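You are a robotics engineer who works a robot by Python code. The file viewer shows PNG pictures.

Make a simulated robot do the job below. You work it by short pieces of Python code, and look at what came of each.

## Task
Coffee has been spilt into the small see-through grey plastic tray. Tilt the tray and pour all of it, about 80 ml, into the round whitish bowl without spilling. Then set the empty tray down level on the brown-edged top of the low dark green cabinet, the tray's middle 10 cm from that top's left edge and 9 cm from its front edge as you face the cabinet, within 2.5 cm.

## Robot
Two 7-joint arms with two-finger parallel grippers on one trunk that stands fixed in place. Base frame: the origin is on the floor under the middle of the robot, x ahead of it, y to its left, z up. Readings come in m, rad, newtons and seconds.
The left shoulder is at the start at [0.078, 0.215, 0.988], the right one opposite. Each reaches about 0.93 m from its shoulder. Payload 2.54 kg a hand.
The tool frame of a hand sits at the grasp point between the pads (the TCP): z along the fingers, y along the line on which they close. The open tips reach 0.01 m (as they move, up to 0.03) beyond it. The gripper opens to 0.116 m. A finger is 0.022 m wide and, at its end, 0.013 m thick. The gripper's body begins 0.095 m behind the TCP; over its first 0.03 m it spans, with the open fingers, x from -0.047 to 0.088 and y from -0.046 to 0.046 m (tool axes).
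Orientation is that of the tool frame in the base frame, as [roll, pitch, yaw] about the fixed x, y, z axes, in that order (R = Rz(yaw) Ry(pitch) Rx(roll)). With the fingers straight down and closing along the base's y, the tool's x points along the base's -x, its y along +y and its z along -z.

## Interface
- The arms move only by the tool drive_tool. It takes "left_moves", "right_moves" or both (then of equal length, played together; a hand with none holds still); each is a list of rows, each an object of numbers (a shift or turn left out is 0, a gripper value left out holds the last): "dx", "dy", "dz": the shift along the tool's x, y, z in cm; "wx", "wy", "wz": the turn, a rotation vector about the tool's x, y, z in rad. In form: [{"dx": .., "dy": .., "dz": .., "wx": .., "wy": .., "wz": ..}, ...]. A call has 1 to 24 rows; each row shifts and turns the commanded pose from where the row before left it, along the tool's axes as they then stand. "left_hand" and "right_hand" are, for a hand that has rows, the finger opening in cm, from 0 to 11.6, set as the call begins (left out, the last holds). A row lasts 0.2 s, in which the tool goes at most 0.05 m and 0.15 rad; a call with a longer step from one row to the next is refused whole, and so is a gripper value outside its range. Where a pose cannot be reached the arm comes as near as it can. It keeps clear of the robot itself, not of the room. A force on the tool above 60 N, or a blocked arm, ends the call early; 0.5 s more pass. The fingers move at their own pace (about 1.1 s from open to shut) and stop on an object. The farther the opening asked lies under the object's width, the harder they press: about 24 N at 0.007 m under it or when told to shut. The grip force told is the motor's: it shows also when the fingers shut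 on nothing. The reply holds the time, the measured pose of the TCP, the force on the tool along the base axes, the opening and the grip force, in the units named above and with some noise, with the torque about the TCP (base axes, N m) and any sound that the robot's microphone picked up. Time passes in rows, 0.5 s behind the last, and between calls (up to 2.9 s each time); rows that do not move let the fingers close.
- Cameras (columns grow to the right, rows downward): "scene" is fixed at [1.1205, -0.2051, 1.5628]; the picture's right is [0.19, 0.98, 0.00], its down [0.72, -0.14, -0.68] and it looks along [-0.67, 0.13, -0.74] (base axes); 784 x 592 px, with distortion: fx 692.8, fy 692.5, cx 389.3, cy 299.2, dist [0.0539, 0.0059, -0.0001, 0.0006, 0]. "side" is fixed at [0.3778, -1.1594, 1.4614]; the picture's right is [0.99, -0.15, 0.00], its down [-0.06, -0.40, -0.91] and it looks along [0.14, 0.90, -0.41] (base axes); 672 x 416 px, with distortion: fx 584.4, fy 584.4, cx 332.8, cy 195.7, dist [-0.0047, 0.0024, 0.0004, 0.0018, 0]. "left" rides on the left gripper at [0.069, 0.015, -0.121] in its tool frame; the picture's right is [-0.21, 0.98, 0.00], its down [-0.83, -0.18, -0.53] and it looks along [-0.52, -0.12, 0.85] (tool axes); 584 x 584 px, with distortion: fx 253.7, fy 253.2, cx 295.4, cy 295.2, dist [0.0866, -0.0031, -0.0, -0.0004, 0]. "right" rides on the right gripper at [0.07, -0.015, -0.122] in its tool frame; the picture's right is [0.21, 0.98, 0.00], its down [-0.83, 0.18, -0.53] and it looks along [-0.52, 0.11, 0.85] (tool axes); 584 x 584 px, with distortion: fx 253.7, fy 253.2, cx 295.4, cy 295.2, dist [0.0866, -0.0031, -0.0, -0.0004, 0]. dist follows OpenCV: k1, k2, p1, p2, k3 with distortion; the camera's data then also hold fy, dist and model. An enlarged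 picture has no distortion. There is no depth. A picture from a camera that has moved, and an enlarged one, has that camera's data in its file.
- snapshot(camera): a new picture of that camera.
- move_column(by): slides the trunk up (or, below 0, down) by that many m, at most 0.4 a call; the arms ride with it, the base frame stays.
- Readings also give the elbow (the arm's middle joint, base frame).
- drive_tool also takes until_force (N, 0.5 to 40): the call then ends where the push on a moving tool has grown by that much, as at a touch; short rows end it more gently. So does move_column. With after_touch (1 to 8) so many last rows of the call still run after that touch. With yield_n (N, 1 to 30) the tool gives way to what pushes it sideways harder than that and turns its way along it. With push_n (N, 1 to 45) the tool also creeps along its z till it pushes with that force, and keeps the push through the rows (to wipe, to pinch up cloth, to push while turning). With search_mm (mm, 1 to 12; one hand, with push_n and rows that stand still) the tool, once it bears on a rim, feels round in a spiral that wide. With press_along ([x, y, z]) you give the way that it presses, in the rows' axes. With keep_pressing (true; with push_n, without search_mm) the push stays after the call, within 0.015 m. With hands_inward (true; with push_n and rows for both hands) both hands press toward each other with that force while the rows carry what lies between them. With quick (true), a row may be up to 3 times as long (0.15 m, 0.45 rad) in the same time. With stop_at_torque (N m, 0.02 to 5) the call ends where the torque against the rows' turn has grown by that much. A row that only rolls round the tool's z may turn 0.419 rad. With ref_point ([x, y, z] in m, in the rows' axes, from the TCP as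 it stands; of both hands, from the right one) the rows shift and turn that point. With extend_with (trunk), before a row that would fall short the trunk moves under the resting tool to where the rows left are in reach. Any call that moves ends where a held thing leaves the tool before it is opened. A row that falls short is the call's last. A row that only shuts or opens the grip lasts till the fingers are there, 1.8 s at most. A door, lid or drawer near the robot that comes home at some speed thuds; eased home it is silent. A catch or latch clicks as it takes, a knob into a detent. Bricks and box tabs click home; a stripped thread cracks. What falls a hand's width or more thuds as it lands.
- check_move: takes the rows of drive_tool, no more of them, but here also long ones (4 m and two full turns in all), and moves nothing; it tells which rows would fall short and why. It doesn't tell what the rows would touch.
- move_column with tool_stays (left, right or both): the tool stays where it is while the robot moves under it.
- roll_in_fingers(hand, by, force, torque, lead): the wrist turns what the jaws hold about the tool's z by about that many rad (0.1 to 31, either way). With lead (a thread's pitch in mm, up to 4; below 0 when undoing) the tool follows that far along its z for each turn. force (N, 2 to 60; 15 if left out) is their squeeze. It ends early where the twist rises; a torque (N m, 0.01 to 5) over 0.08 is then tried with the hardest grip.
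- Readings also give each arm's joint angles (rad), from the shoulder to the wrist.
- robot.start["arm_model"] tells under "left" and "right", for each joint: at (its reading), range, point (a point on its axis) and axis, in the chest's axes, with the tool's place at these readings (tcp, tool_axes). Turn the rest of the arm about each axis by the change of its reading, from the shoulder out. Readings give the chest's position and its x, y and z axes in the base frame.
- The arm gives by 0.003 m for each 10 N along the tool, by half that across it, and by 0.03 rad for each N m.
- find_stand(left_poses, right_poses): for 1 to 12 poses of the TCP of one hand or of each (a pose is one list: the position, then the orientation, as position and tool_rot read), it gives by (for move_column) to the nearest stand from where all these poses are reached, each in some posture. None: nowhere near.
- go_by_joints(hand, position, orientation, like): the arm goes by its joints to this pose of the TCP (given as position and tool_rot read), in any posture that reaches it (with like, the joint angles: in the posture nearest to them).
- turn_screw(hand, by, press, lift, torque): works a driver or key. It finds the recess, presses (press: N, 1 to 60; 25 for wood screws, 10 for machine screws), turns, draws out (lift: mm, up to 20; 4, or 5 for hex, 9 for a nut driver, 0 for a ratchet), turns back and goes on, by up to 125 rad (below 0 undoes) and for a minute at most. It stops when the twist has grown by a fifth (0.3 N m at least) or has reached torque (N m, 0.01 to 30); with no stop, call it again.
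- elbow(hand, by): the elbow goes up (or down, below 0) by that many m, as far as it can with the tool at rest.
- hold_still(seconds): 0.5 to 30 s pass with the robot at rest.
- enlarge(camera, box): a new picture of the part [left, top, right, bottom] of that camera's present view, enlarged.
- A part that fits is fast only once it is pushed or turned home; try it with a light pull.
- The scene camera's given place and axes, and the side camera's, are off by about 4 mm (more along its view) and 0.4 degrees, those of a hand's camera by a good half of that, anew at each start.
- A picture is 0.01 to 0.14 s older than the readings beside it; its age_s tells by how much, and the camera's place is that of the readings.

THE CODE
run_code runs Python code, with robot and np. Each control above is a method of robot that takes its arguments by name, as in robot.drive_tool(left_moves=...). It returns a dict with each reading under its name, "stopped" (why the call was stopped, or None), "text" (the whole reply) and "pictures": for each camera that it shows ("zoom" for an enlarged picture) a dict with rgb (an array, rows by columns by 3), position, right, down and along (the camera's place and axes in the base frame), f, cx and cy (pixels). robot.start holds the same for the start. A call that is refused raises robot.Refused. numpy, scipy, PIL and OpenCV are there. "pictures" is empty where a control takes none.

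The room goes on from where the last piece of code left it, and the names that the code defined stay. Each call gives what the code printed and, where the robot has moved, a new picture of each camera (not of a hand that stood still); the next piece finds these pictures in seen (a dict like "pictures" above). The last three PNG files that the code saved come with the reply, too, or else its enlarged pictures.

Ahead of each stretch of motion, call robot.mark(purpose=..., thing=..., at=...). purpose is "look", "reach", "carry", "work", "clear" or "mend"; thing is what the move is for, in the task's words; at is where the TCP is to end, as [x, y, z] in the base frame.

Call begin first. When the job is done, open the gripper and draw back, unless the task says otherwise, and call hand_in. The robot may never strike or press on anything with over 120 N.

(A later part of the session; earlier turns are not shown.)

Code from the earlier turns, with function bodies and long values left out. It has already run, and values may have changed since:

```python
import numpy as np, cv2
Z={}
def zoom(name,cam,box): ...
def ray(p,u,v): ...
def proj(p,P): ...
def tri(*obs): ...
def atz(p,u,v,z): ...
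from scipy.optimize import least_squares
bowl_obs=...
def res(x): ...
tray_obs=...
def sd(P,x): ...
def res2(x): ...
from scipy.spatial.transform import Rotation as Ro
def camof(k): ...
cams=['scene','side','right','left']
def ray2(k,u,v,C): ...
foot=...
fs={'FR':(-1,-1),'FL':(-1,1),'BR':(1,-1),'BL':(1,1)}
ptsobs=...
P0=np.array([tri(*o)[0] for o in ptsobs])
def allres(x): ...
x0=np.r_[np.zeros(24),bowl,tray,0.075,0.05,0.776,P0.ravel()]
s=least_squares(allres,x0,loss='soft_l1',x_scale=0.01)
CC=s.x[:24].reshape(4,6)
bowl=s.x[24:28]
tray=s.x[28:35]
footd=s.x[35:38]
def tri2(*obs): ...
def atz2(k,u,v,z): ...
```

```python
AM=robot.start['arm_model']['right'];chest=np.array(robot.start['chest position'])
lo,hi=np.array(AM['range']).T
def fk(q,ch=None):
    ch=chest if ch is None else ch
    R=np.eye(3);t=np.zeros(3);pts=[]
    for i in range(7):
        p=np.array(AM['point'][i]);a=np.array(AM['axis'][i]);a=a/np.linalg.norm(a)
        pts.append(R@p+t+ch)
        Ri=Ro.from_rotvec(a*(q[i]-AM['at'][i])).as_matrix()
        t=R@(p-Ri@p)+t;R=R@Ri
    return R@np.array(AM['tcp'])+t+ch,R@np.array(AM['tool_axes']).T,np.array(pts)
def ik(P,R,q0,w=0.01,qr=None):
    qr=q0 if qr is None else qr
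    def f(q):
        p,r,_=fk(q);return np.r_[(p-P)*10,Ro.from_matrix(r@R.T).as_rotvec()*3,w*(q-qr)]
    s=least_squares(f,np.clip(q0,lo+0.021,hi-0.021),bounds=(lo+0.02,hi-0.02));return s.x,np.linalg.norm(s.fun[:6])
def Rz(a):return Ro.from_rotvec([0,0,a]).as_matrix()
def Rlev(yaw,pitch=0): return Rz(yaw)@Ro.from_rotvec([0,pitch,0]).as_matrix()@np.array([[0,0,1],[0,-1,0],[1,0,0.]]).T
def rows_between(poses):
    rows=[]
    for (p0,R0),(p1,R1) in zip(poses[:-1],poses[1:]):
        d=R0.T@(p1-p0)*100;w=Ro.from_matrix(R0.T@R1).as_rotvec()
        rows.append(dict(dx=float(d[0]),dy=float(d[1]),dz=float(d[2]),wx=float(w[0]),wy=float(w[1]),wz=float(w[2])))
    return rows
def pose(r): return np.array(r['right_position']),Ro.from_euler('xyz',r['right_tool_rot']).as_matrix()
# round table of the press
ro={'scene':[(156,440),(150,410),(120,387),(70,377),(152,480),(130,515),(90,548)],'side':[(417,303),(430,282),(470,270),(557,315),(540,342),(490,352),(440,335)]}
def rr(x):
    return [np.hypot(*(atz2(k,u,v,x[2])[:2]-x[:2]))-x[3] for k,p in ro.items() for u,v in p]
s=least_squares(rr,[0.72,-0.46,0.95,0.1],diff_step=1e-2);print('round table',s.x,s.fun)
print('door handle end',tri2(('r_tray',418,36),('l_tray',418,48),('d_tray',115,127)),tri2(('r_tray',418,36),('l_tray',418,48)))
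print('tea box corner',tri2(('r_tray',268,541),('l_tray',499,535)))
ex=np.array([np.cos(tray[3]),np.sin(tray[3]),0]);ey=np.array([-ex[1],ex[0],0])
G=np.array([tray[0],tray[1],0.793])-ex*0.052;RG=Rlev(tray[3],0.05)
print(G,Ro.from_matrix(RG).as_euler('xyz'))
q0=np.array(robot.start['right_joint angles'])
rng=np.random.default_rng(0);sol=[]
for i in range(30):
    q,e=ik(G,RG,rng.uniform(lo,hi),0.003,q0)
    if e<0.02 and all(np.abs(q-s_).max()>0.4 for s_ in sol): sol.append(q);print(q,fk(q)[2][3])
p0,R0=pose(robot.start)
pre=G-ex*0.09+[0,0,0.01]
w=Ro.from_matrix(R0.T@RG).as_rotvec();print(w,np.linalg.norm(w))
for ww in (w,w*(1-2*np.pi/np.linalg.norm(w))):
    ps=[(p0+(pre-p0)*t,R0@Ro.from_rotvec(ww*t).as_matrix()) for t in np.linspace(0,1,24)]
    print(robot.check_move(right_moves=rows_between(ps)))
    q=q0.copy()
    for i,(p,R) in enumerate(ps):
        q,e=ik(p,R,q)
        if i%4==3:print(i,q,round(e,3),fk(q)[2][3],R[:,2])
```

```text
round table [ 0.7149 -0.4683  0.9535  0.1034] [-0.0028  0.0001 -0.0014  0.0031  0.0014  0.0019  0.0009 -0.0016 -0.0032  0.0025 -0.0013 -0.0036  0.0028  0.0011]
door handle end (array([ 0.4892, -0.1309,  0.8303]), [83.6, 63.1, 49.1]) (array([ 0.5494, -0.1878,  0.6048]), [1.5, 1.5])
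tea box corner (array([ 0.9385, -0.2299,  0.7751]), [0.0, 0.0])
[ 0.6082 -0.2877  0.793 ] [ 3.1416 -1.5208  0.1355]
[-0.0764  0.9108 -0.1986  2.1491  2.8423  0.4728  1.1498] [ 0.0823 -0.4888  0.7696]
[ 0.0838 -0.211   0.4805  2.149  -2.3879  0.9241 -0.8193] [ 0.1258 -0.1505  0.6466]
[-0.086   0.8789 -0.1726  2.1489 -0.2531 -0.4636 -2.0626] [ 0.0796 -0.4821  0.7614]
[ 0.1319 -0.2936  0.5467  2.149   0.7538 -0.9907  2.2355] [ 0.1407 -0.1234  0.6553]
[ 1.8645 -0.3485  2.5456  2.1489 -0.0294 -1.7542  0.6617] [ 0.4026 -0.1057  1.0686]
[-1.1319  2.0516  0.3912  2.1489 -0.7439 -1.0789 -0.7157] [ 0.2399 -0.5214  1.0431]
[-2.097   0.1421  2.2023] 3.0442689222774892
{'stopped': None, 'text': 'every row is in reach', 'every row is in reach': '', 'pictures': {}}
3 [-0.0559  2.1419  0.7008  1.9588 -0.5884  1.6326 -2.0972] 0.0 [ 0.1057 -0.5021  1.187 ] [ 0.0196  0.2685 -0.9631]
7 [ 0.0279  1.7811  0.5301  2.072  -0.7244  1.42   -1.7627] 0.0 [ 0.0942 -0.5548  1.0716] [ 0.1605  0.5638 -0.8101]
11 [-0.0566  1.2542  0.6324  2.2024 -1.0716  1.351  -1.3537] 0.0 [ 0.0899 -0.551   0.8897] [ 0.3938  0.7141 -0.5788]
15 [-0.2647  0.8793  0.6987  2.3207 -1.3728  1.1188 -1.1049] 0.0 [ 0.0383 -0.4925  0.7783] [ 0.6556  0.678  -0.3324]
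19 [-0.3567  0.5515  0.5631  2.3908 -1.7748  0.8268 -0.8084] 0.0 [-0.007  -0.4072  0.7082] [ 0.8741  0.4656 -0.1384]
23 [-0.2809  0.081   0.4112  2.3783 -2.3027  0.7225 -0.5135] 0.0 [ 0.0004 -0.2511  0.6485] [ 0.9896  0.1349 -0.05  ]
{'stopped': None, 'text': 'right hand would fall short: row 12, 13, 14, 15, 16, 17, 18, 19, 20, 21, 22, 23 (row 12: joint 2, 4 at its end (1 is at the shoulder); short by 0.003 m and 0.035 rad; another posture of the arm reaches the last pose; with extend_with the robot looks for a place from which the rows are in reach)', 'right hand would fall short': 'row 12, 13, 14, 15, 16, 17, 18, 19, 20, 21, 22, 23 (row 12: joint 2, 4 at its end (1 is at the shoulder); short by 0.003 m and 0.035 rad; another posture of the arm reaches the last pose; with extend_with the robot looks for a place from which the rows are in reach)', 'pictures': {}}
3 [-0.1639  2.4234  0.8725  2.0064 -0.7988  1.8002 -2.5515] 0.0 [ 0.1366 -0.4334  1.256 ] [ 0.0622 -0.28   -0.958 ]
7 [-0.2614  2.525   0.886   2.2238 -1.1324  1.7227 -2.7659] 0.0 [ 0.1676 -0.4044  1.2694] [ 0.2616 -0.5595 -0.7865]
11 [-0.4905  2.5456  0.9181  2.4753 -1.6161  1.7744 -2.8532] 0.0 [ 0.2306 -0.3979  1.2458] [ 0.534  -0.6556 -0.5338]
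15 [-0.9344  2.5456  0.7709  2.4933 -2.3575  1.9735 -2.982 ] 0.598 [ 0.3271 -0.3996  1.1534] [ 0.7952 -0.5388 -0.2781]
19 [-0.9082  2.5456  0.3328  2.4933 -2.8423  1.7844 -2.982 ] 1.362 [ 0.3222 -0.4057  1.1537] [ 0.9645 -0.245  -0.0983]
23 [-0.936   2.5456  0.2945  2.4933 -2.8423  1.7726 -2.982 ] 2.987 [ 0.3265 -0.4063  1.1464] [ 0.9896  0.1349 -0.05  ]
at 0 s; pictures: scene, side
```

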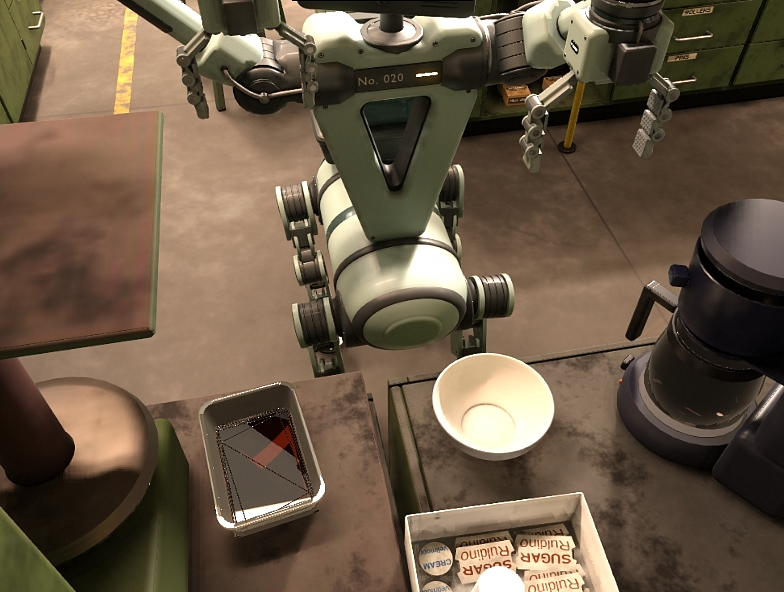

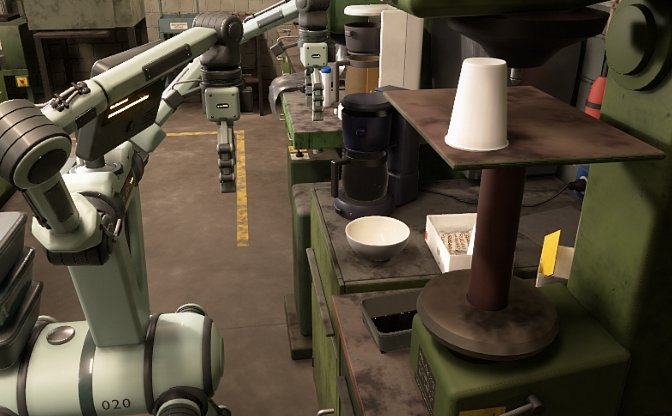

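```python
ZT=0.7735
def tray_R(yaw,phi,th):
    d=yaw+phi;ax=np.array([-np.sin(d),np.cos(d),0])
    return Ro.from_rotvec(ax*th).as_matrix()@Rz(yaw)
# tray frame: origin under the middle, x long axis, z up
tcp_in_tray=np.array([-0.050,0,0.020]);Rtool_in_tray=Rlev(0,0.04)
lip_in_tray=np.array([0.0894-0.0056-0.002,0.0619-0.0056-0.002,0.052])
def tool_from_lip(L,Rt): return L+Rt@(tcp_in_tray-lip_in_tray),Rt@Rtool_in_tray
pre=G-ex*0.088+[0,0,0.008]
for yaw,phi in[(50,50),(40,50),(45,55)]:
    yw,ph=np.radians([yaw,phi])
    ps=[(p0,R0),((p0+pre)/2,R0@Ro.from_rotvec(w/2).as_matrix()),(pre,RG),(G,RG),(G+[0,0.02,0.08],RG)]
    for th,z in[(0,0.92),(25,0.885),(50,0.872),(75,0.865),(100,0.865),(50,0.89),(0,0.93)]:
        ps.append(tool_from_lip(np.array([bowl[0],bowl[1],z]),tray_R(yw,ph,np.radians(th))))
    Pl=np.array([0.622,-0.235,ZT])
    ps+= [(Pl+tcp_in_tray+[0,0,0.04],Rtool_in_tray),(Pl+tcp_in_tray,Rtool_in_tray),(Pl+tcp_in_tray+[-0.08,0,0.0],Rtool_in_tray)]
    print(yaw,phi,robot.check_move(right_moves=rows_between(ps))['text'])
    q=q0.copy()
    for (pa,Ra),(pb,Rb) in zip(ps[:-1],ps[1:]):
        ww=Ro.from_matrix(Ra.T@Rb).as_rotvec()
        for t in np.linspace(0,1,8)[1:]:
            q,e=ik(pa+(pb-pa)*t,Ra@Ro.from_rotvec(ww*t).as_matrix(),q)
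        print('  ',pb,q.round(2),round(e,3),'elbow',fk(q)[2][3].round(2),'cam',(pb+Rb@[0.088,0,-0.122]).round(3))
```

```text
50 50 right hand would fall short: row 12, 13, 14 (row 12: the arm would meet the robot's body; short by 0.009 m and 0.052 rad; another posture of the arm reaches the last pose; with extend_with the robot looks for a place from which the rows are in reach)
   [ 0.4302 -0.262   0.9509] [-0.12  1.22  0.67  2.22 -1.1   1.31 -1.33] 0.0 elbow [ 0.08 -0.55  0.88] cam [ 0.334 -0.289  1.064]
   [ 0.521  -0.2996  0.801 ] [-0.28  0.08  0.41  2.37 -2.3   0.72 -0.52] 0.0 elbow [ 0.   -0.25  0.65] cam [ 0.405 -0.315  0.895]
   [ 0.6082 -0.2877  0.793 ] [-0.03  0.06  0.3   2.15 -2.44  0.72 -0.51] 0.0 elbow [ 0.09 -0.24  0.64] cam [ 0.492 -0.304  0.887]
   [ 0.6082 -0.2677  0.873 ] [ 0.14  0.02  0.29  2.28 -2.63  0.97 -0.35] 0.0 elbow [ 0.15 -0.23  0.64] cam [ 0.492 -0.284  0.967]
   [ 0.6171 -0.1272  0.888 ] [ 0.34  0.2   0.14  1.99 -1.88  1.16 -0.67] 0.0 elbow [ 0.21 -0.29  0.67] cam [ 0.541 -0.218  0.981]
   [ 0.6174 -0.1288  0.9094] [ 0.52  0.37 -0.    2.05 -2.06  1.34 -0.65] 0.0 elbow [ 0.26 -0.34  0.71] cam [ 0.533 -0.174  1.026]
   [ 0.6135 -0.1069  0.9482] [ 0.81  0.44 -0.25  2.09 -2.25  1.59 -0.62] 0.0 elbow [ 0.32 -0.36  0.78] cam [ 0.52  -0.101  1.066]
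   [ 0.6062 -0.0654  0.9787] [ 1.13  0.38 -0.57  2.05 -2.43  1.84 -0.66] 0.0 elbow [ 0.38 -0.33  0.86] cam [ 0.505 -0.012  1.076]
   [ 0.5968 -0.0122  0.995 ] [ 1.45  0.28 -0.98  1.94 -2.48  1.99 -0.66] 0.0 elbow [ 0.42 -0.3   0.96] cam [0.489 0.075 1.054]
   [ 0.6135 -0.1069  0.9662] [ 0.91  0.57 -0.36  2.07 -2.16  1.5  -0.52] 0.0 elbow [ 0.33 -0.4   0.82] cam [ 0.52  -0.101  1.084]
   [ 0.6171 -0.1272  0.898 ] [ 0.34  0.36  0.04  2.   -1.81  1.03 -0.59] 0.0 elbow [ 0.21 -0.34  0.69] cam [ 0.541 -0.218  0.991]
   [ 0.572  -0.235   0.8335] [-0.05 -0.29  0.21  2.37 -2.84  0.81 -0.5 ] 0.0 elbow [ 0.08 -0.12  0.65] cam [ 0.454 -0.235  0.926]
   [ 0.572  -0.235   0.7935] [-0.14 -0.26  0.2   2.3  -2.77  0.67 -0.53] 0.0 elbow [ 0.05 -0.13  0.65] cam [ 0.454 -0.235  0.886]
   [ 0.492  -0.235   0.7935] [-0.41 -0.24  0.18  2.49 -2.68  0.6  -0.55] 0.003 elbow [-0.04 -0.13  0.67] cam [ 0.374 -0.235  0.886]
40 50 right hand would fall short: row 12, 13, 14 (row 12: the arm would meet the robot's body; short by 0.014 m and 0.07 rad; another posture of the arm reaches the last pose; with extend_with the robot looks for a place from which the rows are in reach)
   [ 0.4302 -0.262   0.9509] [-0.12  1.22  0.67  2.22 -1.1   1.31 -1.33] 0.0 elbow [ 0.08 -0.55  0.88] cam [ 0.334 -0.289  1.064]
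   [ 0.521  -0.2996  0.801 ] [-0.28  0.08  0.41  2.37 -2.3   0.72 -0.52] 0.0 elbow [ 0.   -0.25  0.65] cam [ 0.405 -0.315  0.895]
   [ 0.6082 -0.2877  0.793 ] [-0.03  0.06  0.3   2.15 -2.44  0.72 -0.51] 0.0 elbow [ 0.09 -0.24  0.64] cam [ 0.492 -0.304  0.887]
   [ 0.6082 -0.2677  0.873 ] [ 0.14  0.02  0.29  2.28 -2.63  0.97 -0.35] 0.0 elbow [ 0.15 -0.23  0.64] cam [ 0.492 -0.284  0.967]
   [ 0.5942 -0.1176  0.888 ] [ 0.22  0.13  0.1   2.19 -2.15  1.08 -0.51] 0.0 elbow [ 0.18 -0.26  0.65] cam [ 0.503 -0.194  0.981]
   [ 0.5942 -0.1193  0.9094] [ 0.45  0.3  -0.03  2.24 -2.34  1.37 -0.45] 0.0 elbow [ 0.24 -0.32  0.7 ] cam [ 0.503 -0.149  1.026]
   [ 0.5942 -0.097   0.9482] [ 0.81  0.36 -0.3   2.21 -2.49  1.72 -0.44] 0.0 elbow [ 0.33 -0.33  0.77] cam [ 0.503 -0.075  1.066]
   [ 0.5942 -0.0549  0.9787] [ 1.16  0.29 -0.65  2.08 -2.59  1.99 -0.5 ] 0.0 elbow [ 0.4  -0.3   0.87] cam [0.503 0.015 1.076]
   [ 0.5942 -0.0009  0.995 ] [ 1.66  0.26 -1.22  1.86 -2.33  1.99 -0.36] 0.0 elbow [ 0.42 -0.29  1.03] cam [0.503 0.104 1.054]
   [ 0.5942 -0.097   0.9662] [ 1.15  0.78 -0.74  2.19 -2.22  1.39 -0.08] 0.0 elbow [ 0.32 -0.45  0.9 ] cam [ 0.503 -0.075  1.084]
   [ 0.5942 -0.1176  0.898 ] [ 0.36  0.87 -0.38  2.2  -2.27  0.46  0.17] 0.0 elbow [ 0.18 -0.48  0.78] cam [ 0.503 -0.194  0.991]
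   [ 0.572  -0.235   0.8335] [-0.05 -0.29  0.21  2.37 -2.84  0.81 -0.5 ] 0.0 elbow [ 0.08 -0.12  0.65] cam [ 0.454 -0.235  0.926]
   [ 0.572  -0.235   0.7935] [-0.14 -0.26  0.2   2.3  -2.77  0.67 -0.53] 0.0 elbow [ 0.05 -0.13  0.65] cam [ 0.454 -0.235  0.886]
   [ 0.492  -0.235   0.7935] [-0.41 -0.24  0.18  2.49 -2.68  0.6  -0.55] 0.003 elbow [-0.04 -0.13  0.67] cam [ 0.374 -0.235  0.886]
45 55 right hand would fall short: row 12, 13, 14 (row 12: the arm would meet the robot's body; short by 0.011 m and 0.07 rad; another posture of the arm reaches the last pose; with extend_with the robot looks for a place from which the rows are in reach)
   [ 0.4302 -0.262   0.9509] [-0.12  1.22  0.67  2.22 -1.1   1.31 -1.33] 0.0 elbow [ 0.08 -0.55  0.88] cam [ 0.334 -0.289  1.064]
   [ 0.521  -0.2996  0.801 ] [-0.28  0.08  0.41  2.37 -2.3   0.72 -0.52] 0.0 elbow [ 0.   -0.25  0.65] cam [ 0.405 -0.315  0.895]
   [ 0.6082 -0.2877  0.793 ] [-0.03  0.06  0.3   2.15 -2.44  0.72 -0.51] 0.0 elbow [ 0.09 -0.24  0.64] cam [ 0.492 -0.304  0.887]
   [ 0.6082 -0.2677  0.873 ] [ 0.14  0.02  0.29  2.28 -2.63  0.97 -0.35] 0.0 elbow [ 0.15 -0.23  0.64] cam [ 0.492 -0.284  0.967]
   [ 0.6054 -0.1229  0.888 ] [ 0.28  0.18  0.13  2.1  -2.01  1.11 -0.59] 0.0 elbow [ 0.19 -0.28  0.66] cam [ 0.522 -0.207  0.981]
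   [ 0.6058 -0.1251  0.9067] [ 0.45  0.34 -0.    2.15 -2.18  1.3  -0.59] 0.0 elbow [ 0.24 -0.33  0.7 ] cam [ 0.514 -0.164  1.02 ]
   [ 0.6022 -0.1048  0.9434] [ 0.74  0.42 -0.24  2.18 -2.37  1.56 -0.59] 0.0 elbow [ 0.31 -0.35  0.76] cam [ 0.502 -0.095  1.055]
   [ 0.5953 -0.0657  0.9727] [ 1.05  0.37 -0.56  2.15 -2.54  1.82 -0.65] 0.0 elbow [ 0.37 -0.33  0.84] cam [ 0.487 -0.012  1.062]
   [ 0.5864 -0.0151  0.9888] [ 1.38  0.29 -0.96  2.05 -2.6   1.99 -0.67] 0.0 elbow [ 0.41 -0.3   0.93] cam [0.473 0.07  1.04 ]
   [ 0.6022 -0.1048  0.9614] [ 0.83  0.53 -0.33  2.17 -2.29  1.5  -0.49] 0.0 elbow [ 0.32 -0.39  0.8 ] cam [ 0.502 -0.095  1.073]
   [ 0.6054 -0.1229  0.898 ] [ 0.29  0.31  0.05  2.11 -1.97  1.01 -0.49] 0.0 elbow [ 0.19 -0.32  0.67] cam [ 0.522 -0.207  0.991]
   [ 0.572  -0.235   0.8335] [-0.05 -0.29  0.21  2.37 -2.84  0.81 -0.5 ] 0.0 elbow [ 0.08 -0.12  0.65] cam [ 0.454 -0.235  0.926]
   [ 0.572  -0.235   0.7935] [-0.14 -0.26  0.2   2.3  -2.77  0.67 -0.53] 0.0 elbow [ 0.05 -0.13  0.65] cam [ 0.454 -0.235  0.886]
   [ 0.492  -0.235   0.7935] [-0.41 -0.24  0.18  2.49 -2.68  0.6  -0.55] 0.003 elbow [-0.04 -0.13  0.67] cam [ 0.374 -0.235  0.886]
at 0 s; pictures: scene, side
```

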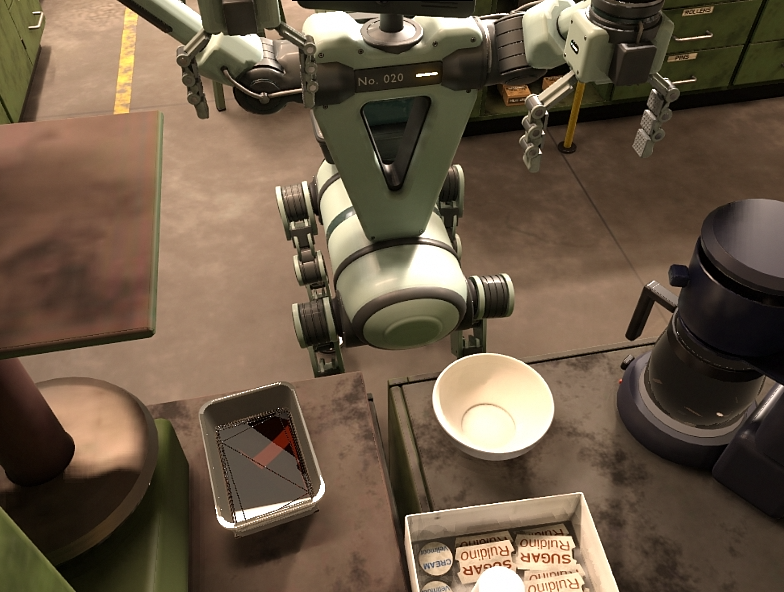

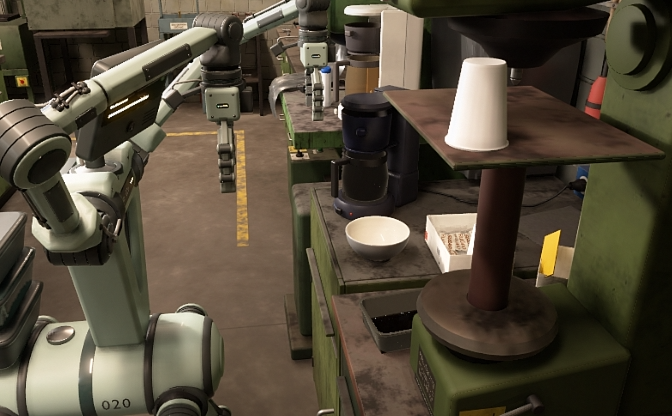

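```python
def box_pts(lo_,hi_,n=5):
    g=np.meshgrid(*[np.linspace(a,b,n) for a,b in zip(lo_,hi_)]);return np.stack([x.ravel() for x in g],1)
hand_pts=np.vstack([box_pts([-0.047,-0.046,-0.15],[0.088,0.046,-0.095]),box_pts([-0.045,-0.045,-0.28],[0.045,0.045,-0.15]),box_pts([-0.014,0.055,-0.075],[0.014,0.082,0.012]),box_pts([-0.014,-0.082,-0.075],[0.014,-0.055,0.012])])
pL=np.array(robot.start['left_position']);RL=Ro.from_euler('xyz',robot.start['left_tool_rot']).as_matrix()
Lp=hand_pts@RL.T+pL
from scipy.spatial import cKDTree
KL=cKDTree(Lp)
def tray_pts():
    out=[]
    for f in np.linspace(0,1,5):
        hl=0.079+f*0.0104;hw=0.052+f*0.010
        for s_ in np.linspace(-1,1,25):
            out+=[[s_*hl,hw,f*0.052],[s_*hl,-hw,f*0.052],[hl,s_*hw,f*0.052],[-hl,s_*hw,f*0.052]]
    for a in np.linspace(-1,1,25):
        for b in np.linspace(-1,1,17): out.append([a*0.079,b*0.052,0])
    return np.array(out)
TP=tray_pts()
an=np.linspace(0,2*np.pi,120);KB=cKDTree(np.c_[bowl[0]+bowl[3]*np.cos(an),bowl[1]+bowl[3]*np.sin(an),np.full(120,bowl[2])])
for yaw0,yaw,phi,py in[(40,60,55,8),(40,65,50,12),(40,60,55,16),(35,62,55,20)]:
    ph=np.radians(phi)
    ps=[(p0,R0),((p0+pre)/2,R0@Ro.from_rotvec(w/2).as_matrix()),(pre,RG),(G,RG),(G+[0,0.02,0.08],RG)]
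    for th,z in[(0,0.92),(25,0.885),(50,0.872),(75,0.865),(97,0.865),(50,0.89),(0,0.93)]:
        yw=np.radians(yaw0+(yaw-yaw0)*th/97);L=np.array([bowl[0],bowl[1],z]);Rt=tray_R(yw,ph,np.radians(th))
        p,R=tool_from_lip(L,Rt);ps.append((p,R));T=(TP-lip_in_tray)@Rt.T+L;H=hand_pts@R.T+p
        if py==8:print(th,'left clr',KL.query(H)[0].min().round(3),KL.query(T)[0].min().round(3),'bowl clr',KB.query(T)[0].min().round(3),KB.query(H)[0].min().round(3))
    Pl=np.array([0.625,-0.237,ZT]);Rp=Rz(np.radians(py))
    ps+= [(Pl+Rp@(tcp_in_tray+d_),Rp@Rtool_in_tray) for d_ in ([0,0,0.04],[0,0,0],[-0.07,0,0.0],[-0.09,0,0.08])]
    print(yaw,phi,py,robot.check_move(right_moves=rows_between(ps))['text'])
```

```text
0 left clr 0.217 0.201 bowl clr 0.024 0.055
25 left clr 0.195 0.218 bowl clr 0.01 0.059
50 left clr 0.15 0.197 bowl clr 0.017 0.067
75 left clr 0.081 0.136 bowl clr 0.026 0.074
97 left clr 0.034 0.074 bowl clr 0.039 0.08
50 left clr 0.143 0.187 bowl clr 0.032 0.078
0 left clr 0.208 0.192 bowl clr 0.034 0.061
60 55 8 right hand would fall short: row 15 (row 15: joint 4 at its end (1 is at the shoulder); short by 0.048 m and 0.0 rad; no clear posture reaches the last pose from here; it does with the tool turned by [0.017, 0.0, 0.262] rad about the base axes; with extend_with the robot looks for a place from which the rows are in reach)
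65 50 12 right hand would fall short: row 15 (row 15: joint 4 at its end (1 is at the shoulder); short by 0.03 m and 0.0 rad; the last pose is in reach with the trunk moved by 0.05 m; with extend_with the robot looks for a place from which the rows are in reach)
60 55 16 right hand would fall short: row 15 (row 15: joint 4 at its end (1 is at the shoulder); short by 0.006 m and 0.0 rad; the last pose is in reach with the trunk moved by 0.05 m; with extend_with the robot looks for a place from which the rows are in reach)
62 55 20 every row is in reach
at 0 s; pictures: scene, side
```

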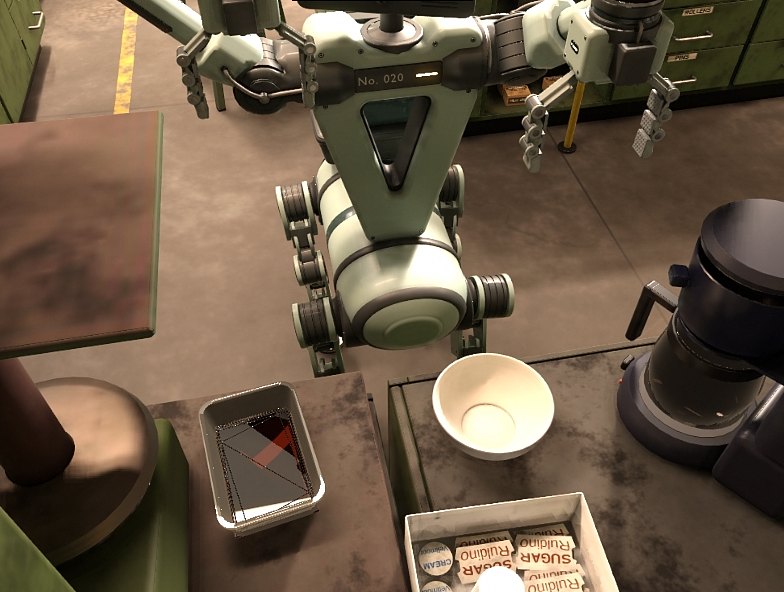

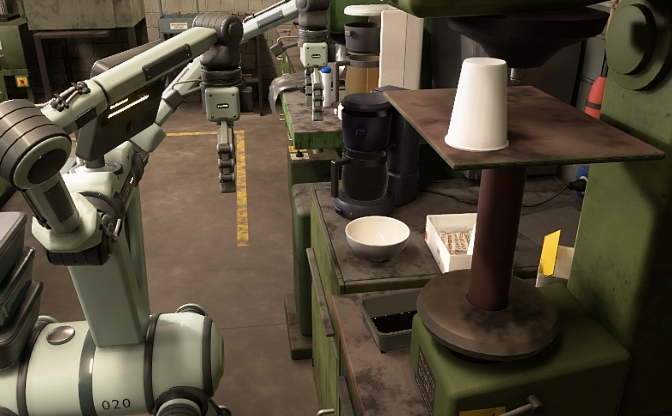

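```python
def ease(n,r=3):
    v=np.array([min(1,(i+0.7)/r,(n-1-i+0.7)/r) for i in range(n)]);return np.r_[0,np.cumsum(v)/v.sum()]
RG=Rlev(tray[3],0.04)
w=Ro.from_matrix(R0.T@RG).as_rotvec()
pre=G-ex*0.088+[0,0,0.008]
ts=ease(24,3)
ps=[(p0+(pre-p0)*t,R0@Ro.from_rotvec(w*t).as_matrix()) for t in ts]
rows=rows_between(ps)
print(max(np.linalg.norm([r['wx'],r['wy'],r['wz']]) for r in rows))
c=robot.check_move(right_moves=rows)['text'];print(c)
if c.startswith('every'):
    robot.mark(purpose='reach',thing='small see-through grey plastic tray',at=[float(v) for v in pre])
    r=robot.drive_tool(right_moves=rows,right_hand=11.6);print(r['text'])
    cmd=ps[-1]
```

```text
0.14227742976405572
every row is in reach
time_s: 5.2
left_position: [0.5306, 0.1302, 1.1083]
left_tool_rot: [-3.141, 0.0, -3.14]
left_wrist_force: [1.0, -1.0, 0.4]
left_wrist_torque: [-0.02, 0.01, 0.0]
left_gripper_width: 0.1161
left_finger_force: 0.0
left_joint angles: [2.349, 0.463, -1.759, 1.258, 2.192, -1.937, 0.848]
left_elbow: [0.3089, 0.3533, 1.2106]
right_position: [0.5215, -0.3, 0.8021]
right_tool_rot: [3.121, -1.53, 0.157]
right_wrist_force: [-0.5, -0.2, 0.7]
right_wrist_torque: [0.01, 0.01, -0.02]
right_gripper_width: 0.116
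right_finger_force: 0.0
right_joint angles: [-0.274, 0.089, 0.401, 2.365, -2.302, 0.705, -0.517]
right_elbow: [0.0015, -0.2564, 0.6487]
right joints allow a turn about the tool's z of: [0.524, -3.316]
trunk travel left (down, up): [-0.225, 0.064]
chest position: [0.0477, 0.0003, 0.9876]
chest axes: [[1.0, 0.0, 0.0], [0.0, 1.0, -0.0001], [0.0, 0.0001, 1.0]]
at 5 s; pictures: scene, right, side
```

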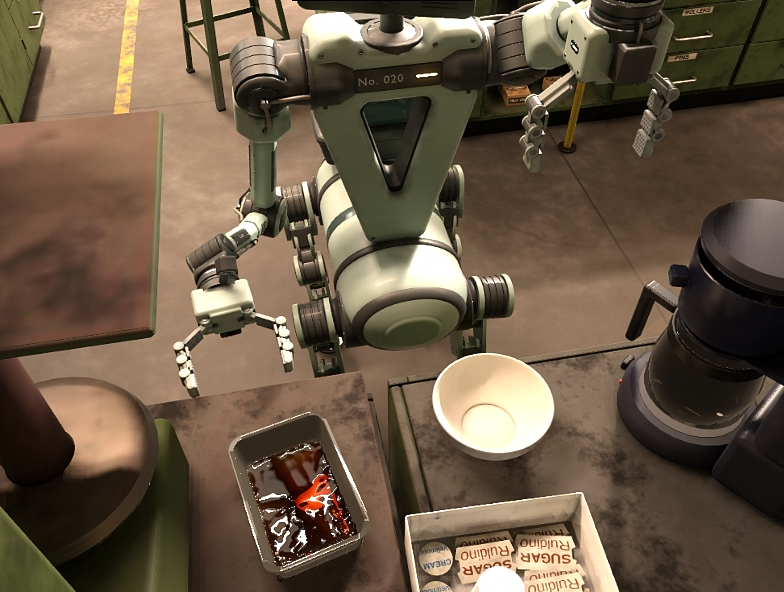

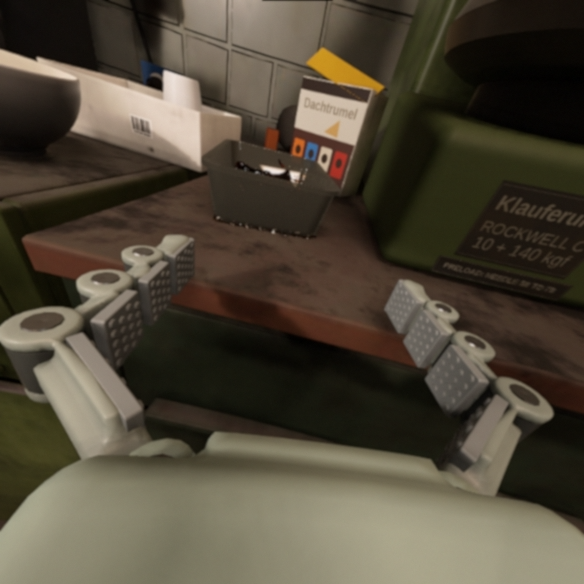

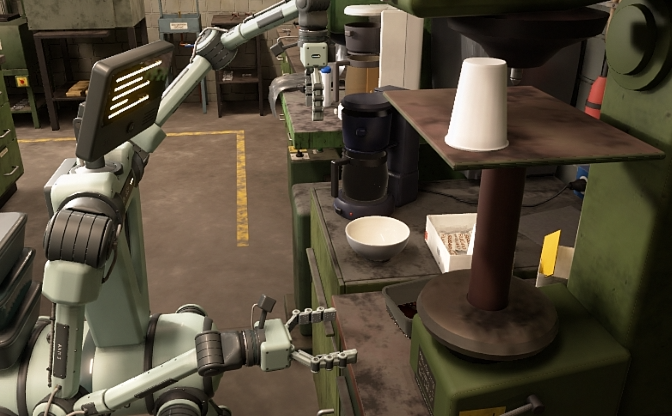

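```python
To=TP@Rz(tray[3]).T+[tray[0],tray[1],ZT];KT=cKDTree(To)
print('planned hand-tray distance',[round(KT.query(hand_pts@R.T+p)[0].min(),3) for p,R in ps[-10:]])
Z['scene2']=seen['scene'];Z['right2']=seen['right']
zoom('s2_tray','scene',[180,390,420,592])
zoom('r2_tray','right',[180,105,360,285])
zoom('d2_tray','side',[325,250,465,380])
```

```text
planned hand-tray distance [np.float64(0.12), np.float64(0.104), np.float64(0.088), np.float64(0.072), np.float64(0.056), np.float64(0.043), np.float64(0.04), np.float64(0.039), np.float64(0.039), np.float64(0.04)]
s2_tray {'position': array([ 1.1205, -0.2051,  1.5628]), 'right': array([0.1939, 0.981 , 0.    ]), 'down': array([ 0.7213, -0.1426, -0.6778]), 'along': array([-0.665 ,  0.1314, -0.7352]), 'f': 2050.5, 'cx': 654.7, 'cy': -267.5, 'age_s': 0.026, 'rgb': (591, 784, 3)}
r2_tray {'position': array([ 0.4028, -0.301 ,  0.8761]), 'right': array([ 0.1432, -0.9661,  0.2152]), 'down': array([-0.5378, -0.2585, -0.8025]), 'along': array([ 0.8308, -0.0009, -0.5565]), 'f': 834.2, 'cx': 372.7, 'cy': 608.3, 'age_s': 0.033, 'rgb': (584, 584, 3)}
d2_tray {'position': array([ 0.3778, -1.1594,  1.4614]), 'right': array([ 0.988 , -0.1548,  0.    ]), 'down': array([-0.0627, -0.4005, -0.9141]), 'along': array([ 0.1415,  0.9031, -0.4054]), 'f': 1869.4, 'cx': 137.3, 'cy': -173.8, 'age_s': 0.04, 'rgb': (416, 672, 3)}
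at 7 s; pictures: s2_tray.png, r2_tray.png, d2_tray.png
```

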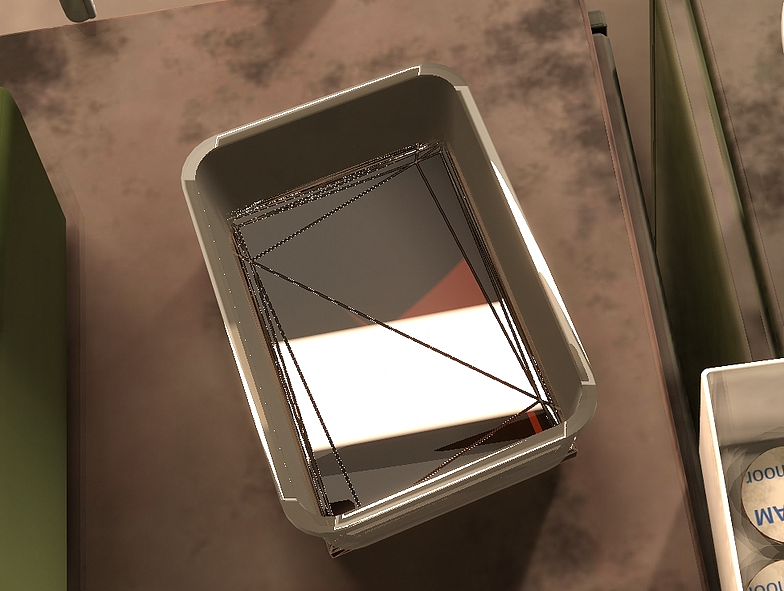

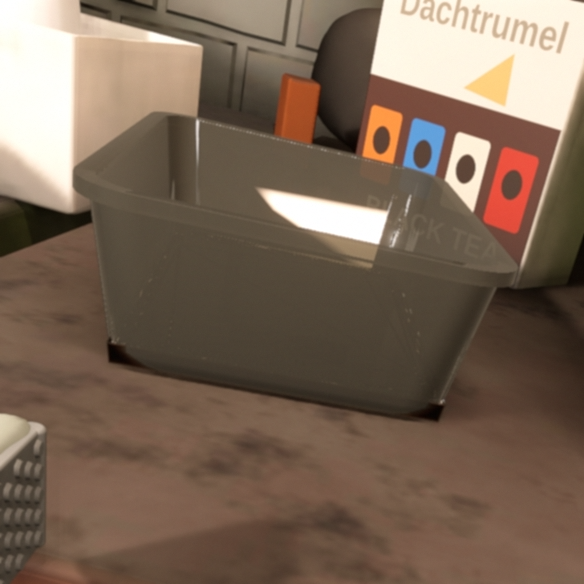

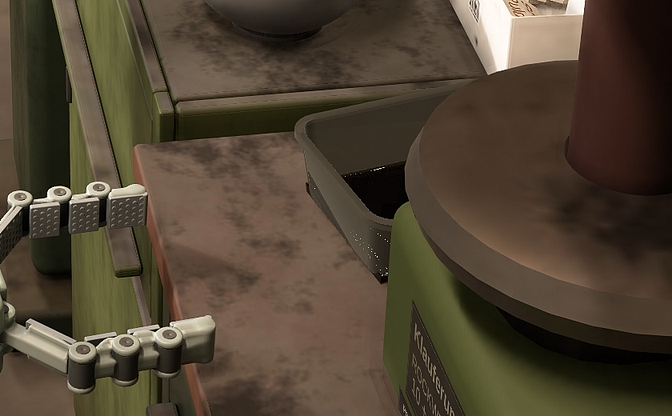

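```python
def camof(k):
    return {'s':'scene','d':'side','r':'right','l':'left'}[k[0]] if k not in('scene','side','right','left') else k
obs2={'s2_tray':[(181,185),(190,155),(215,136),(320,100),(418,65),(448,68),(468,88),(530,230),(595,382),(595,412),(570,439),(450,488),(335,535),(305,532),(283,505),(230,335)],
 'd2_tray':[(294,130),(303,117),(325,110),(400,94),(450,86),(330,177),(365,216),(385,226)]}
foot2={'FR':[('r2_tray',443,403),('d2_tray',386,277)],'FL':[('r2_tray',107,338),('d2_tray',306,182)],'BR':[('s2_tray',332,556)],'BL':[('s2_tray',578,454)]}
def ray3(k,u,v):
    return ray(k,u,v) if k[0]=='r' else ray2(k,u,v,CC)
def res3(x):
    t=[x[0],x[1],tray[2],x[2],tray[4],tray[5],tray[6]];r=[]
    for k,pts in obs2.items():
        for u,v in pts:
            c,d=ray3(k,u,v);Q=c+d*(t[2]-c[2])/d[2];r.append(sd(Q,t))
    for n,ob in foot2.items():
        Q=np.array([x[0],x[1],x[3]])+Rz(x[2])@[fs[n][0]*footd[0],fs[n][1]*footd[1],0]
        for o in ob:
            c,d=ray3(*o);r+=list(np.cross(d,Q-c))
    return np.array(r)
s=least_squares(res3,[0.71,-0.235,0.25,0.78]);print(s.x,(s.fun*1000).round(1))
T2=s.x.copy();Rt2=Rz(T2[2]);C2=np.array([T2[0],T2[1],ZT])
def on_plane_x(k,u,v,xl):
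    c,d=ray3(k,u,v);c=Rt2.T@(c-C2);d=Rt2.T@d;return (c+d*(xl-c[0])/d[0]).round(4)
for n,u,v,xl in[('foot L bottom',108,361,-0.0769),('foot L top',107,338,-0.0769),('foot R bot',441,420,-0.0769),('foot R top',444,403,-0.0769),('wall L top',92,205,-0.072),('wall R top',497,288,-0.072),('fl L top',73,168,-0.072),('fl L bot',74,188,-0.072),('fl R top',518,266,-0.072),('fl R bot',514,282,-0.072),('front fl top',290,226,-0.0894),('front fl bot',290,243,-0.0894),('front bottom',270,392,-0.077)]:
    print(n,on_plane_x('r2_tray',u,v,xl))
print('cab corner',tri(('right2',24,237),('d2_tray',136,146),('s_tray',660,36)),atz('right2',24,237,ZT),atz('right2',300,314,ZT),atz('right2',580,381,ZT))
print('press base top',tri2(('s_tray',90,176),('d_tray2',482,165)),tri2(('s2_tray',5,88),('d2_tray',402,205)))
zoom('d2_hand','side',[180,280,370,400])
zoom('s2_hand','scene',[150,230,330,410])
```

```text
[ 0.7162 -0.2416  0.2126  0.7868] [-0.5 -0.   0.9  0.1  0.2 -0.2 -0.5 -0.7 -1.2 -0.7 -0.5 -1.  -1.  -0.9 -1.2 -1.4  0.   0.1  1.3  1.  -2.   0.4 -0.9  0.  -0.3  2.2 -1.   2.4  0.3  1.3 -1.1
  2.4 -0.3  1.5 -1.1 -1.  -0.6  1.3  0.1  0.3  2.1 -0.1]
foot L bottom [-0.0769  0.0501  0.0094]
foot L top [-0.0769  0.0506  0.016 ]
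foot R bot [-0.0769 -0.0499  0.0103]
foot R top [-0.0769 -0.0494  0.0158]
wall L top [-0.072   0.0566  0.0492]
wall R top [-0.072  -0.0565  0.0505]
fl L top [-0.072   0.0616  0.0571]
fl L bot [-0.072   0.0613  0.0524]
fl R top [-0.072  -0.0606  0.0575]
fl R bot [-0.072  -0.0608  0.0531]
front fl top [-0.0894  0.0047  0.0581]
front fl bot [-0.0894  0.0041  0.0541]
front bottom [-0.077   0.003   0.0091]
cab corner (array([ 0.5374, -0.1323,  0.7737]), [1.9, 3.0, 1.8]) [ 0.5406 -0.1286  0.7735] [ 0.5356 -0.3072  0.7735] [ 0.5447 -0.4885  0.7735]
press base top (array([ 0.6361, -0.3748,  0.8828]), [0.9, 0.9]) (array([ 0.6372, -0.3741,  0.8833]), [0.9, 0.9])
d2_hand {'position': array([ 0.3778, -1.1594,  1.4614]), 'right': array([ 0.988 , -0.1548,  0.    ]), 'down': array([-0.0627, -0.4005, -0.9141]), 'along': array([ 0.1415,  0.9031, -0.4054]), 'f': 2021.5, 'cx': 536.6, 'cy': -291.6, 'age_s': 0.04, 'rgb': (416, 672, 3)}
s2_hand {'position': array([ 1.1205, -0.2051,  1.5628]), 'right': array([0.1939, 0.981 , 0.    ]), 'down': array([ 0.7213, -0.1426, -0.6778]), 'along': array([-0.665 ,  0.1314, -0.7352]), 'f': 2277.0, 'cx': 880.1, 'cy': 227.3, 'age_s': 0.026, 'rgb': (591, 784, 3)}
at 7 s; pictures: d2_hand.png, s2_hand.png
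```

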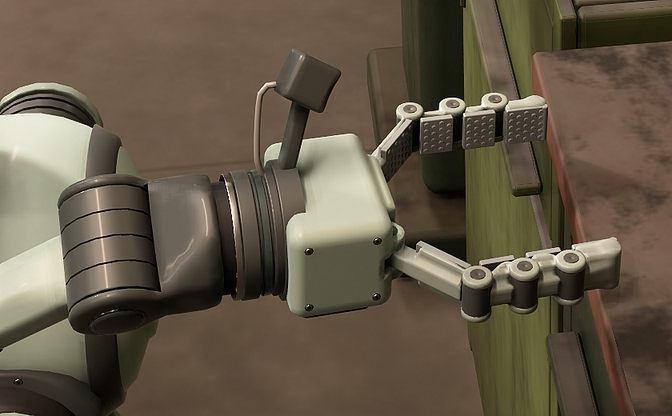

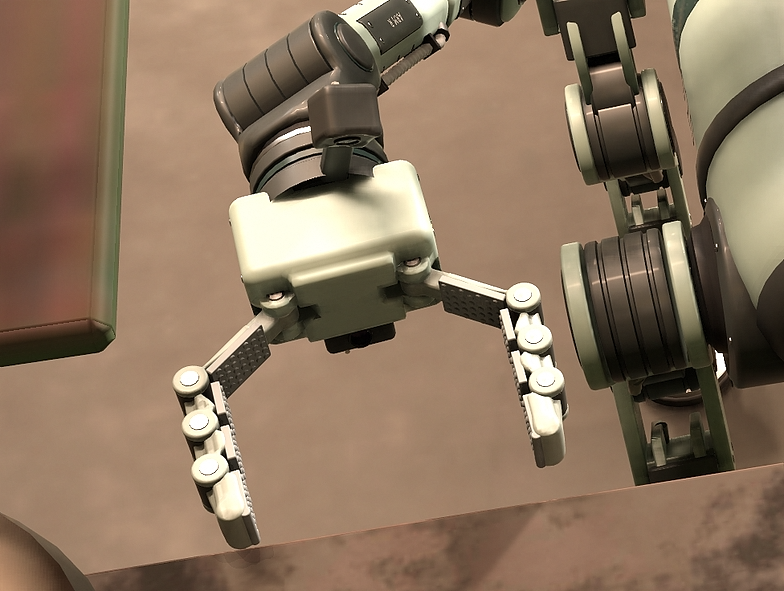

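```python
pC,RC=pose(r)
def toolR(k): return RC if k in('r2_tray','right2') else R0
def rayB(k,u,v,C):
    c,d=ray(k,u,v);i=cams.index(camof(k))
    if i==2:
        R=toolR(k);return c+R@C[i,:3],Ro.from_rotvec(R@C[i,3:]).apply(d)
    return c+C[i,:3],Ro.from_rotvec(C[i,3:]).apply(d)
obs2['r2_tray']=[(73,168),(110,143),(155,112),(200,118),(320,146),(430,175),(470,215),(518,266)]
pts2=[list(o) for o in ptsobs];pts2[0].append(('right2',24,237));pts2[0].append(('d2_tray',136,146))
pts2[1].append(('r2_tray',82,36))
pts2+=[[('s2_hand',189,380),('d2_hand',478,274),('right2',524,395)],[('s2_hand',523,296),('d2_hand',410,109),('right2',41,321)],
       [('s2_hand',209,467),('d2_hand',571,258),('right2',444,308)],[('s2_hand',546,379),('d2_hand',494,99),('right2',142,253)]]
print([tri(*o) for o in pts2])
P0=np.array([tri(*o)[0] for o in pts2])
def allres2(x):
    C=x[:24].reshape(4,6);b=x[24:28];t=x[28:35];f=x[35:38];n2=x[38:41];P=x[41:].reshape(-1,3)
    t2=[n2[0],n2[1],t[2],n2[2],t[4],t[5],t[6]];r=[]
    for i in range(4):
        s=1 if i<2 else 0.55
        r+=list(C[i,:3]/(0.004*s))+list(C[i,3:]/(0.007*s))
    for k,pts in bowl_obs.items():
        for u,v in pts:
            c,d=rayB(k,u,v,C);Q=c+d*(b[2]-c[2])/d[2];r.append((np.hypot(*(Q[:2]-b[:2]))-b[3])/0.0015)
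    for ob,tt in((tray_obs,t),(obs2,t2)):
      for k,pts in ob.items():
        for u,v in pts:
            c,d=rayB(k,u,v,C);Q=c+d*(tt[2]-c[2])/d[2];r.append(sd(Q,tt)/(0.0015 if k!='r2_tray' else 0.004))
    for ft,tt in((foot,t),(foot2,t2)):
      for n,ob in ft.items():
        Q=np.array([tt[0],tt[1],f[2]])+Rz(tt[3])@[fs[n][0]*f[0],fs[n][1]*f[1],0]
        for o in ob:
            c,d=rayB(*o,C);r+=list(np.cross(d,Q-c)/(0.002 if o[0]!='r2_tray' else 0.0007))
    for Q,ob in zip(P,pts2):
        for o in ob:
            c,d=rayB(*o,C);r+=list(np.cross(d,Q-c)/0.0015)
    for Q in P[-4:]: r.append(((RC.T@(Q-pC))[0]-0.0135)/0.001)
    r.append((RC.T@(P[-4:].mean(0)-pC))[1]/0.0007)
    return np.array(r)
x0=np.r_[np.zeros(24),bowl,tray,footd,T2[:3],P0.ravel()]
s=least_squares(allres2,x0,x_scale=0.01)
CB=s.x[:24].reshape(4,6);print(CB);print('bowl',s.x[24:28]);print('tray',s.x[28:35]);print('foot',s.x[35:38],'new',s.x[38:41]);PP=s.x[41:].reshape(-1,3);print(PP);print((PP[-4:]-pC)@RC);print(np.sqrt(np.mean(s.fun**2)),np.abs(s.fun).max())
SB=s.x.copy()
T2=SB[38:41];Rt2=Rz(T2[2]);C2=np.array([T2[0],T2[1],0])
ray3=lambda k,u,v:rayB(k,u,v,CB)
for n,u,v,xl in[('foot L bottom',108,361,-0.0769),('foot L top',107,338,-0.0769),('foot R bot',441,420,-0.0769),('wall L top',92,205,-0.072),('wall R top',497,288,-0.072),('fl L top',73,168,-0.072),('fl R top',518,266,-0.072),('front fl top',290,226,-0.0894),('front fl bot',290,243,-0.0894),('front bottom',270,392,-0.077)]:
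    print(n,on_plane_x('r2_tray',u,v,xl))
```

```text
[(array([ 0.5356, -0.1333,  0.7721]), [2.7, 4.3, 4.7, 3.5, 4.3, 2.2]), (array([ 0.7893, -0.1263,  0.8448]), [5.0, 1.9, 4.0, 3.6, 4.5]), (array([0.7995, 0.072 , 0.8418]), [5.8, 1.8, 5.9, 3.3]), (array([0.6614, 0.0127, 0.7864]), [4.3, 4.3]), (array([ 0.5694, -0.0834,  0.7723]), [4.4, 2.4, 3.3, 2.2]), (array([ 0.4706, -0.3782,  0.814 ]), [4.3, 1.6, 4.2]), (array([ 0.4522, -0.2328,  0.8111]), [1.7, 1.5, 0.9]), (array([ 0.5179, -0.3706,  0.8122]), [4.6, 1.9, 4.2]), (array([ 0.4998, -0.2285,  0.8101]), [2.5, 1.9, 1.8])]
[[-0.0026 -0.002  -0.0016 -0.0065  0.006  -0.0009]
 [ 0.0005  0.0009  0.0018  0.0019  0.0021  0.0044]
 [-0.0012 -0.0004 -0.0015 -0.001   0.0006  0.0023]
 [-0.0017 -0.0004  0.0045 -0.0023  0.0015  0.0023]]
bowl [0.6585 0.0079 0.8479 0.074 ]
tray [ 0.6584 -0.2805  0.8301  0.134   0.0893  0.0617  0.0184]
foot [0.0773 0.05   0.7879] new [ 0.7147 -0.2411  0.2091]
[[ 0.5313 -0.1364  0.7775]
 [ 0.7849 -0.1286  0.8484]
 [ 0.7943  0.0681  0.8472]
 [ 0.6582  0.0082  0.7896]
 [ 0.5656 -0.0868  0.7788]
 [ 0.4662 -0.3793  0.818 ]
 [ 0.4468 -0.2385  0.8178]
 [ 0.5129 -0.3719  0.8161]
 [ 0.4935 -0.2332  0.8157]]
[[ 0.0132  0.0711 -0.0661]
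 [ 0.0131 -0.0711 -0.0662]
 [ 0.0132  0.07   -0.0188]
 [ 0.0129 -0.07   -0.0191]]
0.6378056611716321 2.626446577083705
foot L bottom [-0.0769  0.0495  0.782 ]
foot L top [-0.0769  0.05    0.7886]
foot R bot [-0.0769 -0.0505  0.7827]
wall L top [-0.072   0.056   0.8218]
wall R top [-0.072  -0.0572  0.823 ]
fl L top [-0.072   0.0609  0.8298]
fl R top [-0.072  -0.0613  0.83  ]
front fl top [-0.0894  0.004   0.8307]
front fl bot [-0.0894  0.0033  0.8267]
front bottom [-0.077   0.0024  0.7817]
at 7 s; pictures: none, as the robot has not moved
```

```python
CC=CB.copy()
def ray2(k,u,v,C): return rayB(k,u,v,C)
bowl=SB[24:28];ZT=0.779;ZR=0.830
zoom('r2_press','right',[350,0,584,300])
print('press top corner',tri2(('s_tray',90,176),('d_tray2',482,165)),tri2(('s2_tray',5,88),('d2_tray',402,205),('right2',422,113)))
print('press bottom',[atz2('s2_tray',u,v,ZT) for u,v in[(66,218),(67,580)]],atz2('right2',386,258,ZT),atz2('right2',580,305,ZT))
s=least_squares(rr,[0.72,-0.46,0.95,0.1],diff_step=1e-2);print('round table',s.x,s.fun);RT=s.x
print('sq',tri2(('scene',163,112),('d_coffee',322,24)))
co={'scene':[(701,238),(712,213),(745,199),(780,201),(712,265),(745,287),(780,295)],'d_coffee':[(234,48),(255,31),(290,26),(330,35),(340,50),(290,66),(250,61)]}
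s=least_squares(lambda x:[np.hypot(*(atz2(k,u,v,x[2])[:2]-x[:2]))-x[3] for k,p in co.items() for u,v in p],[0.7,0.27,1.08,0.07],diff_step=1e-2);print('coffee lid',s.x,s.fun);CM=s.x
```

```text
r2_press {'position': array([ 0.4028, -0.301 ,  0.8761]), 'right': array([ 0.1432, -0.9661,  0.2152]), 'down': array([-0.5378, -0.2585, -0.8025]), 'along': array([ 0.8308, -0.0009, -0.5565]), 'f': 539.8, 'cx': 9.4, 'cy': 573.6, 'age_s': 0.033, 'rgb': (584, 584, 3)}
press top corner (array([ 0.6348, -0.3744,  0.8864]), [0.6, 0.6]) (array([ 0.6392, -0.3654,  0.8888]), [7.4, 7.0, 11.5])
press bottom [array([ 0.6304, -0.3733,  0.779 ]), array([ 0.7863, -0.3733,  0.779 ])] [ 0.6533 -0.3809  0.779 ] [ 0.6522 -0.5647  0.779 ]
round table [ 0.7137 -0.4674  0.9567  0.1031] [-0.0032 -0.0003 -0.0019  0.0029  0.0013  0.002   0.0014 -0.0012 -0.0027  0.0029 -0.0017 -0.0038  0.0028  0.0014]
sq (array([ 0.5875, -0.2937,  1.2469]), [0.4, 0.4])
coffee lid [0.6842 0.2747 1.0798 0.0784] [-0.0025 -0.0058 -0.0049 -0.0059  0.0029  0.0017 -0.0046 -0.0096  0.0016  0.0174 -0.0053 -0.0127  0.017   0.01  ]
at 7 s; pictures: r2_press.png
```

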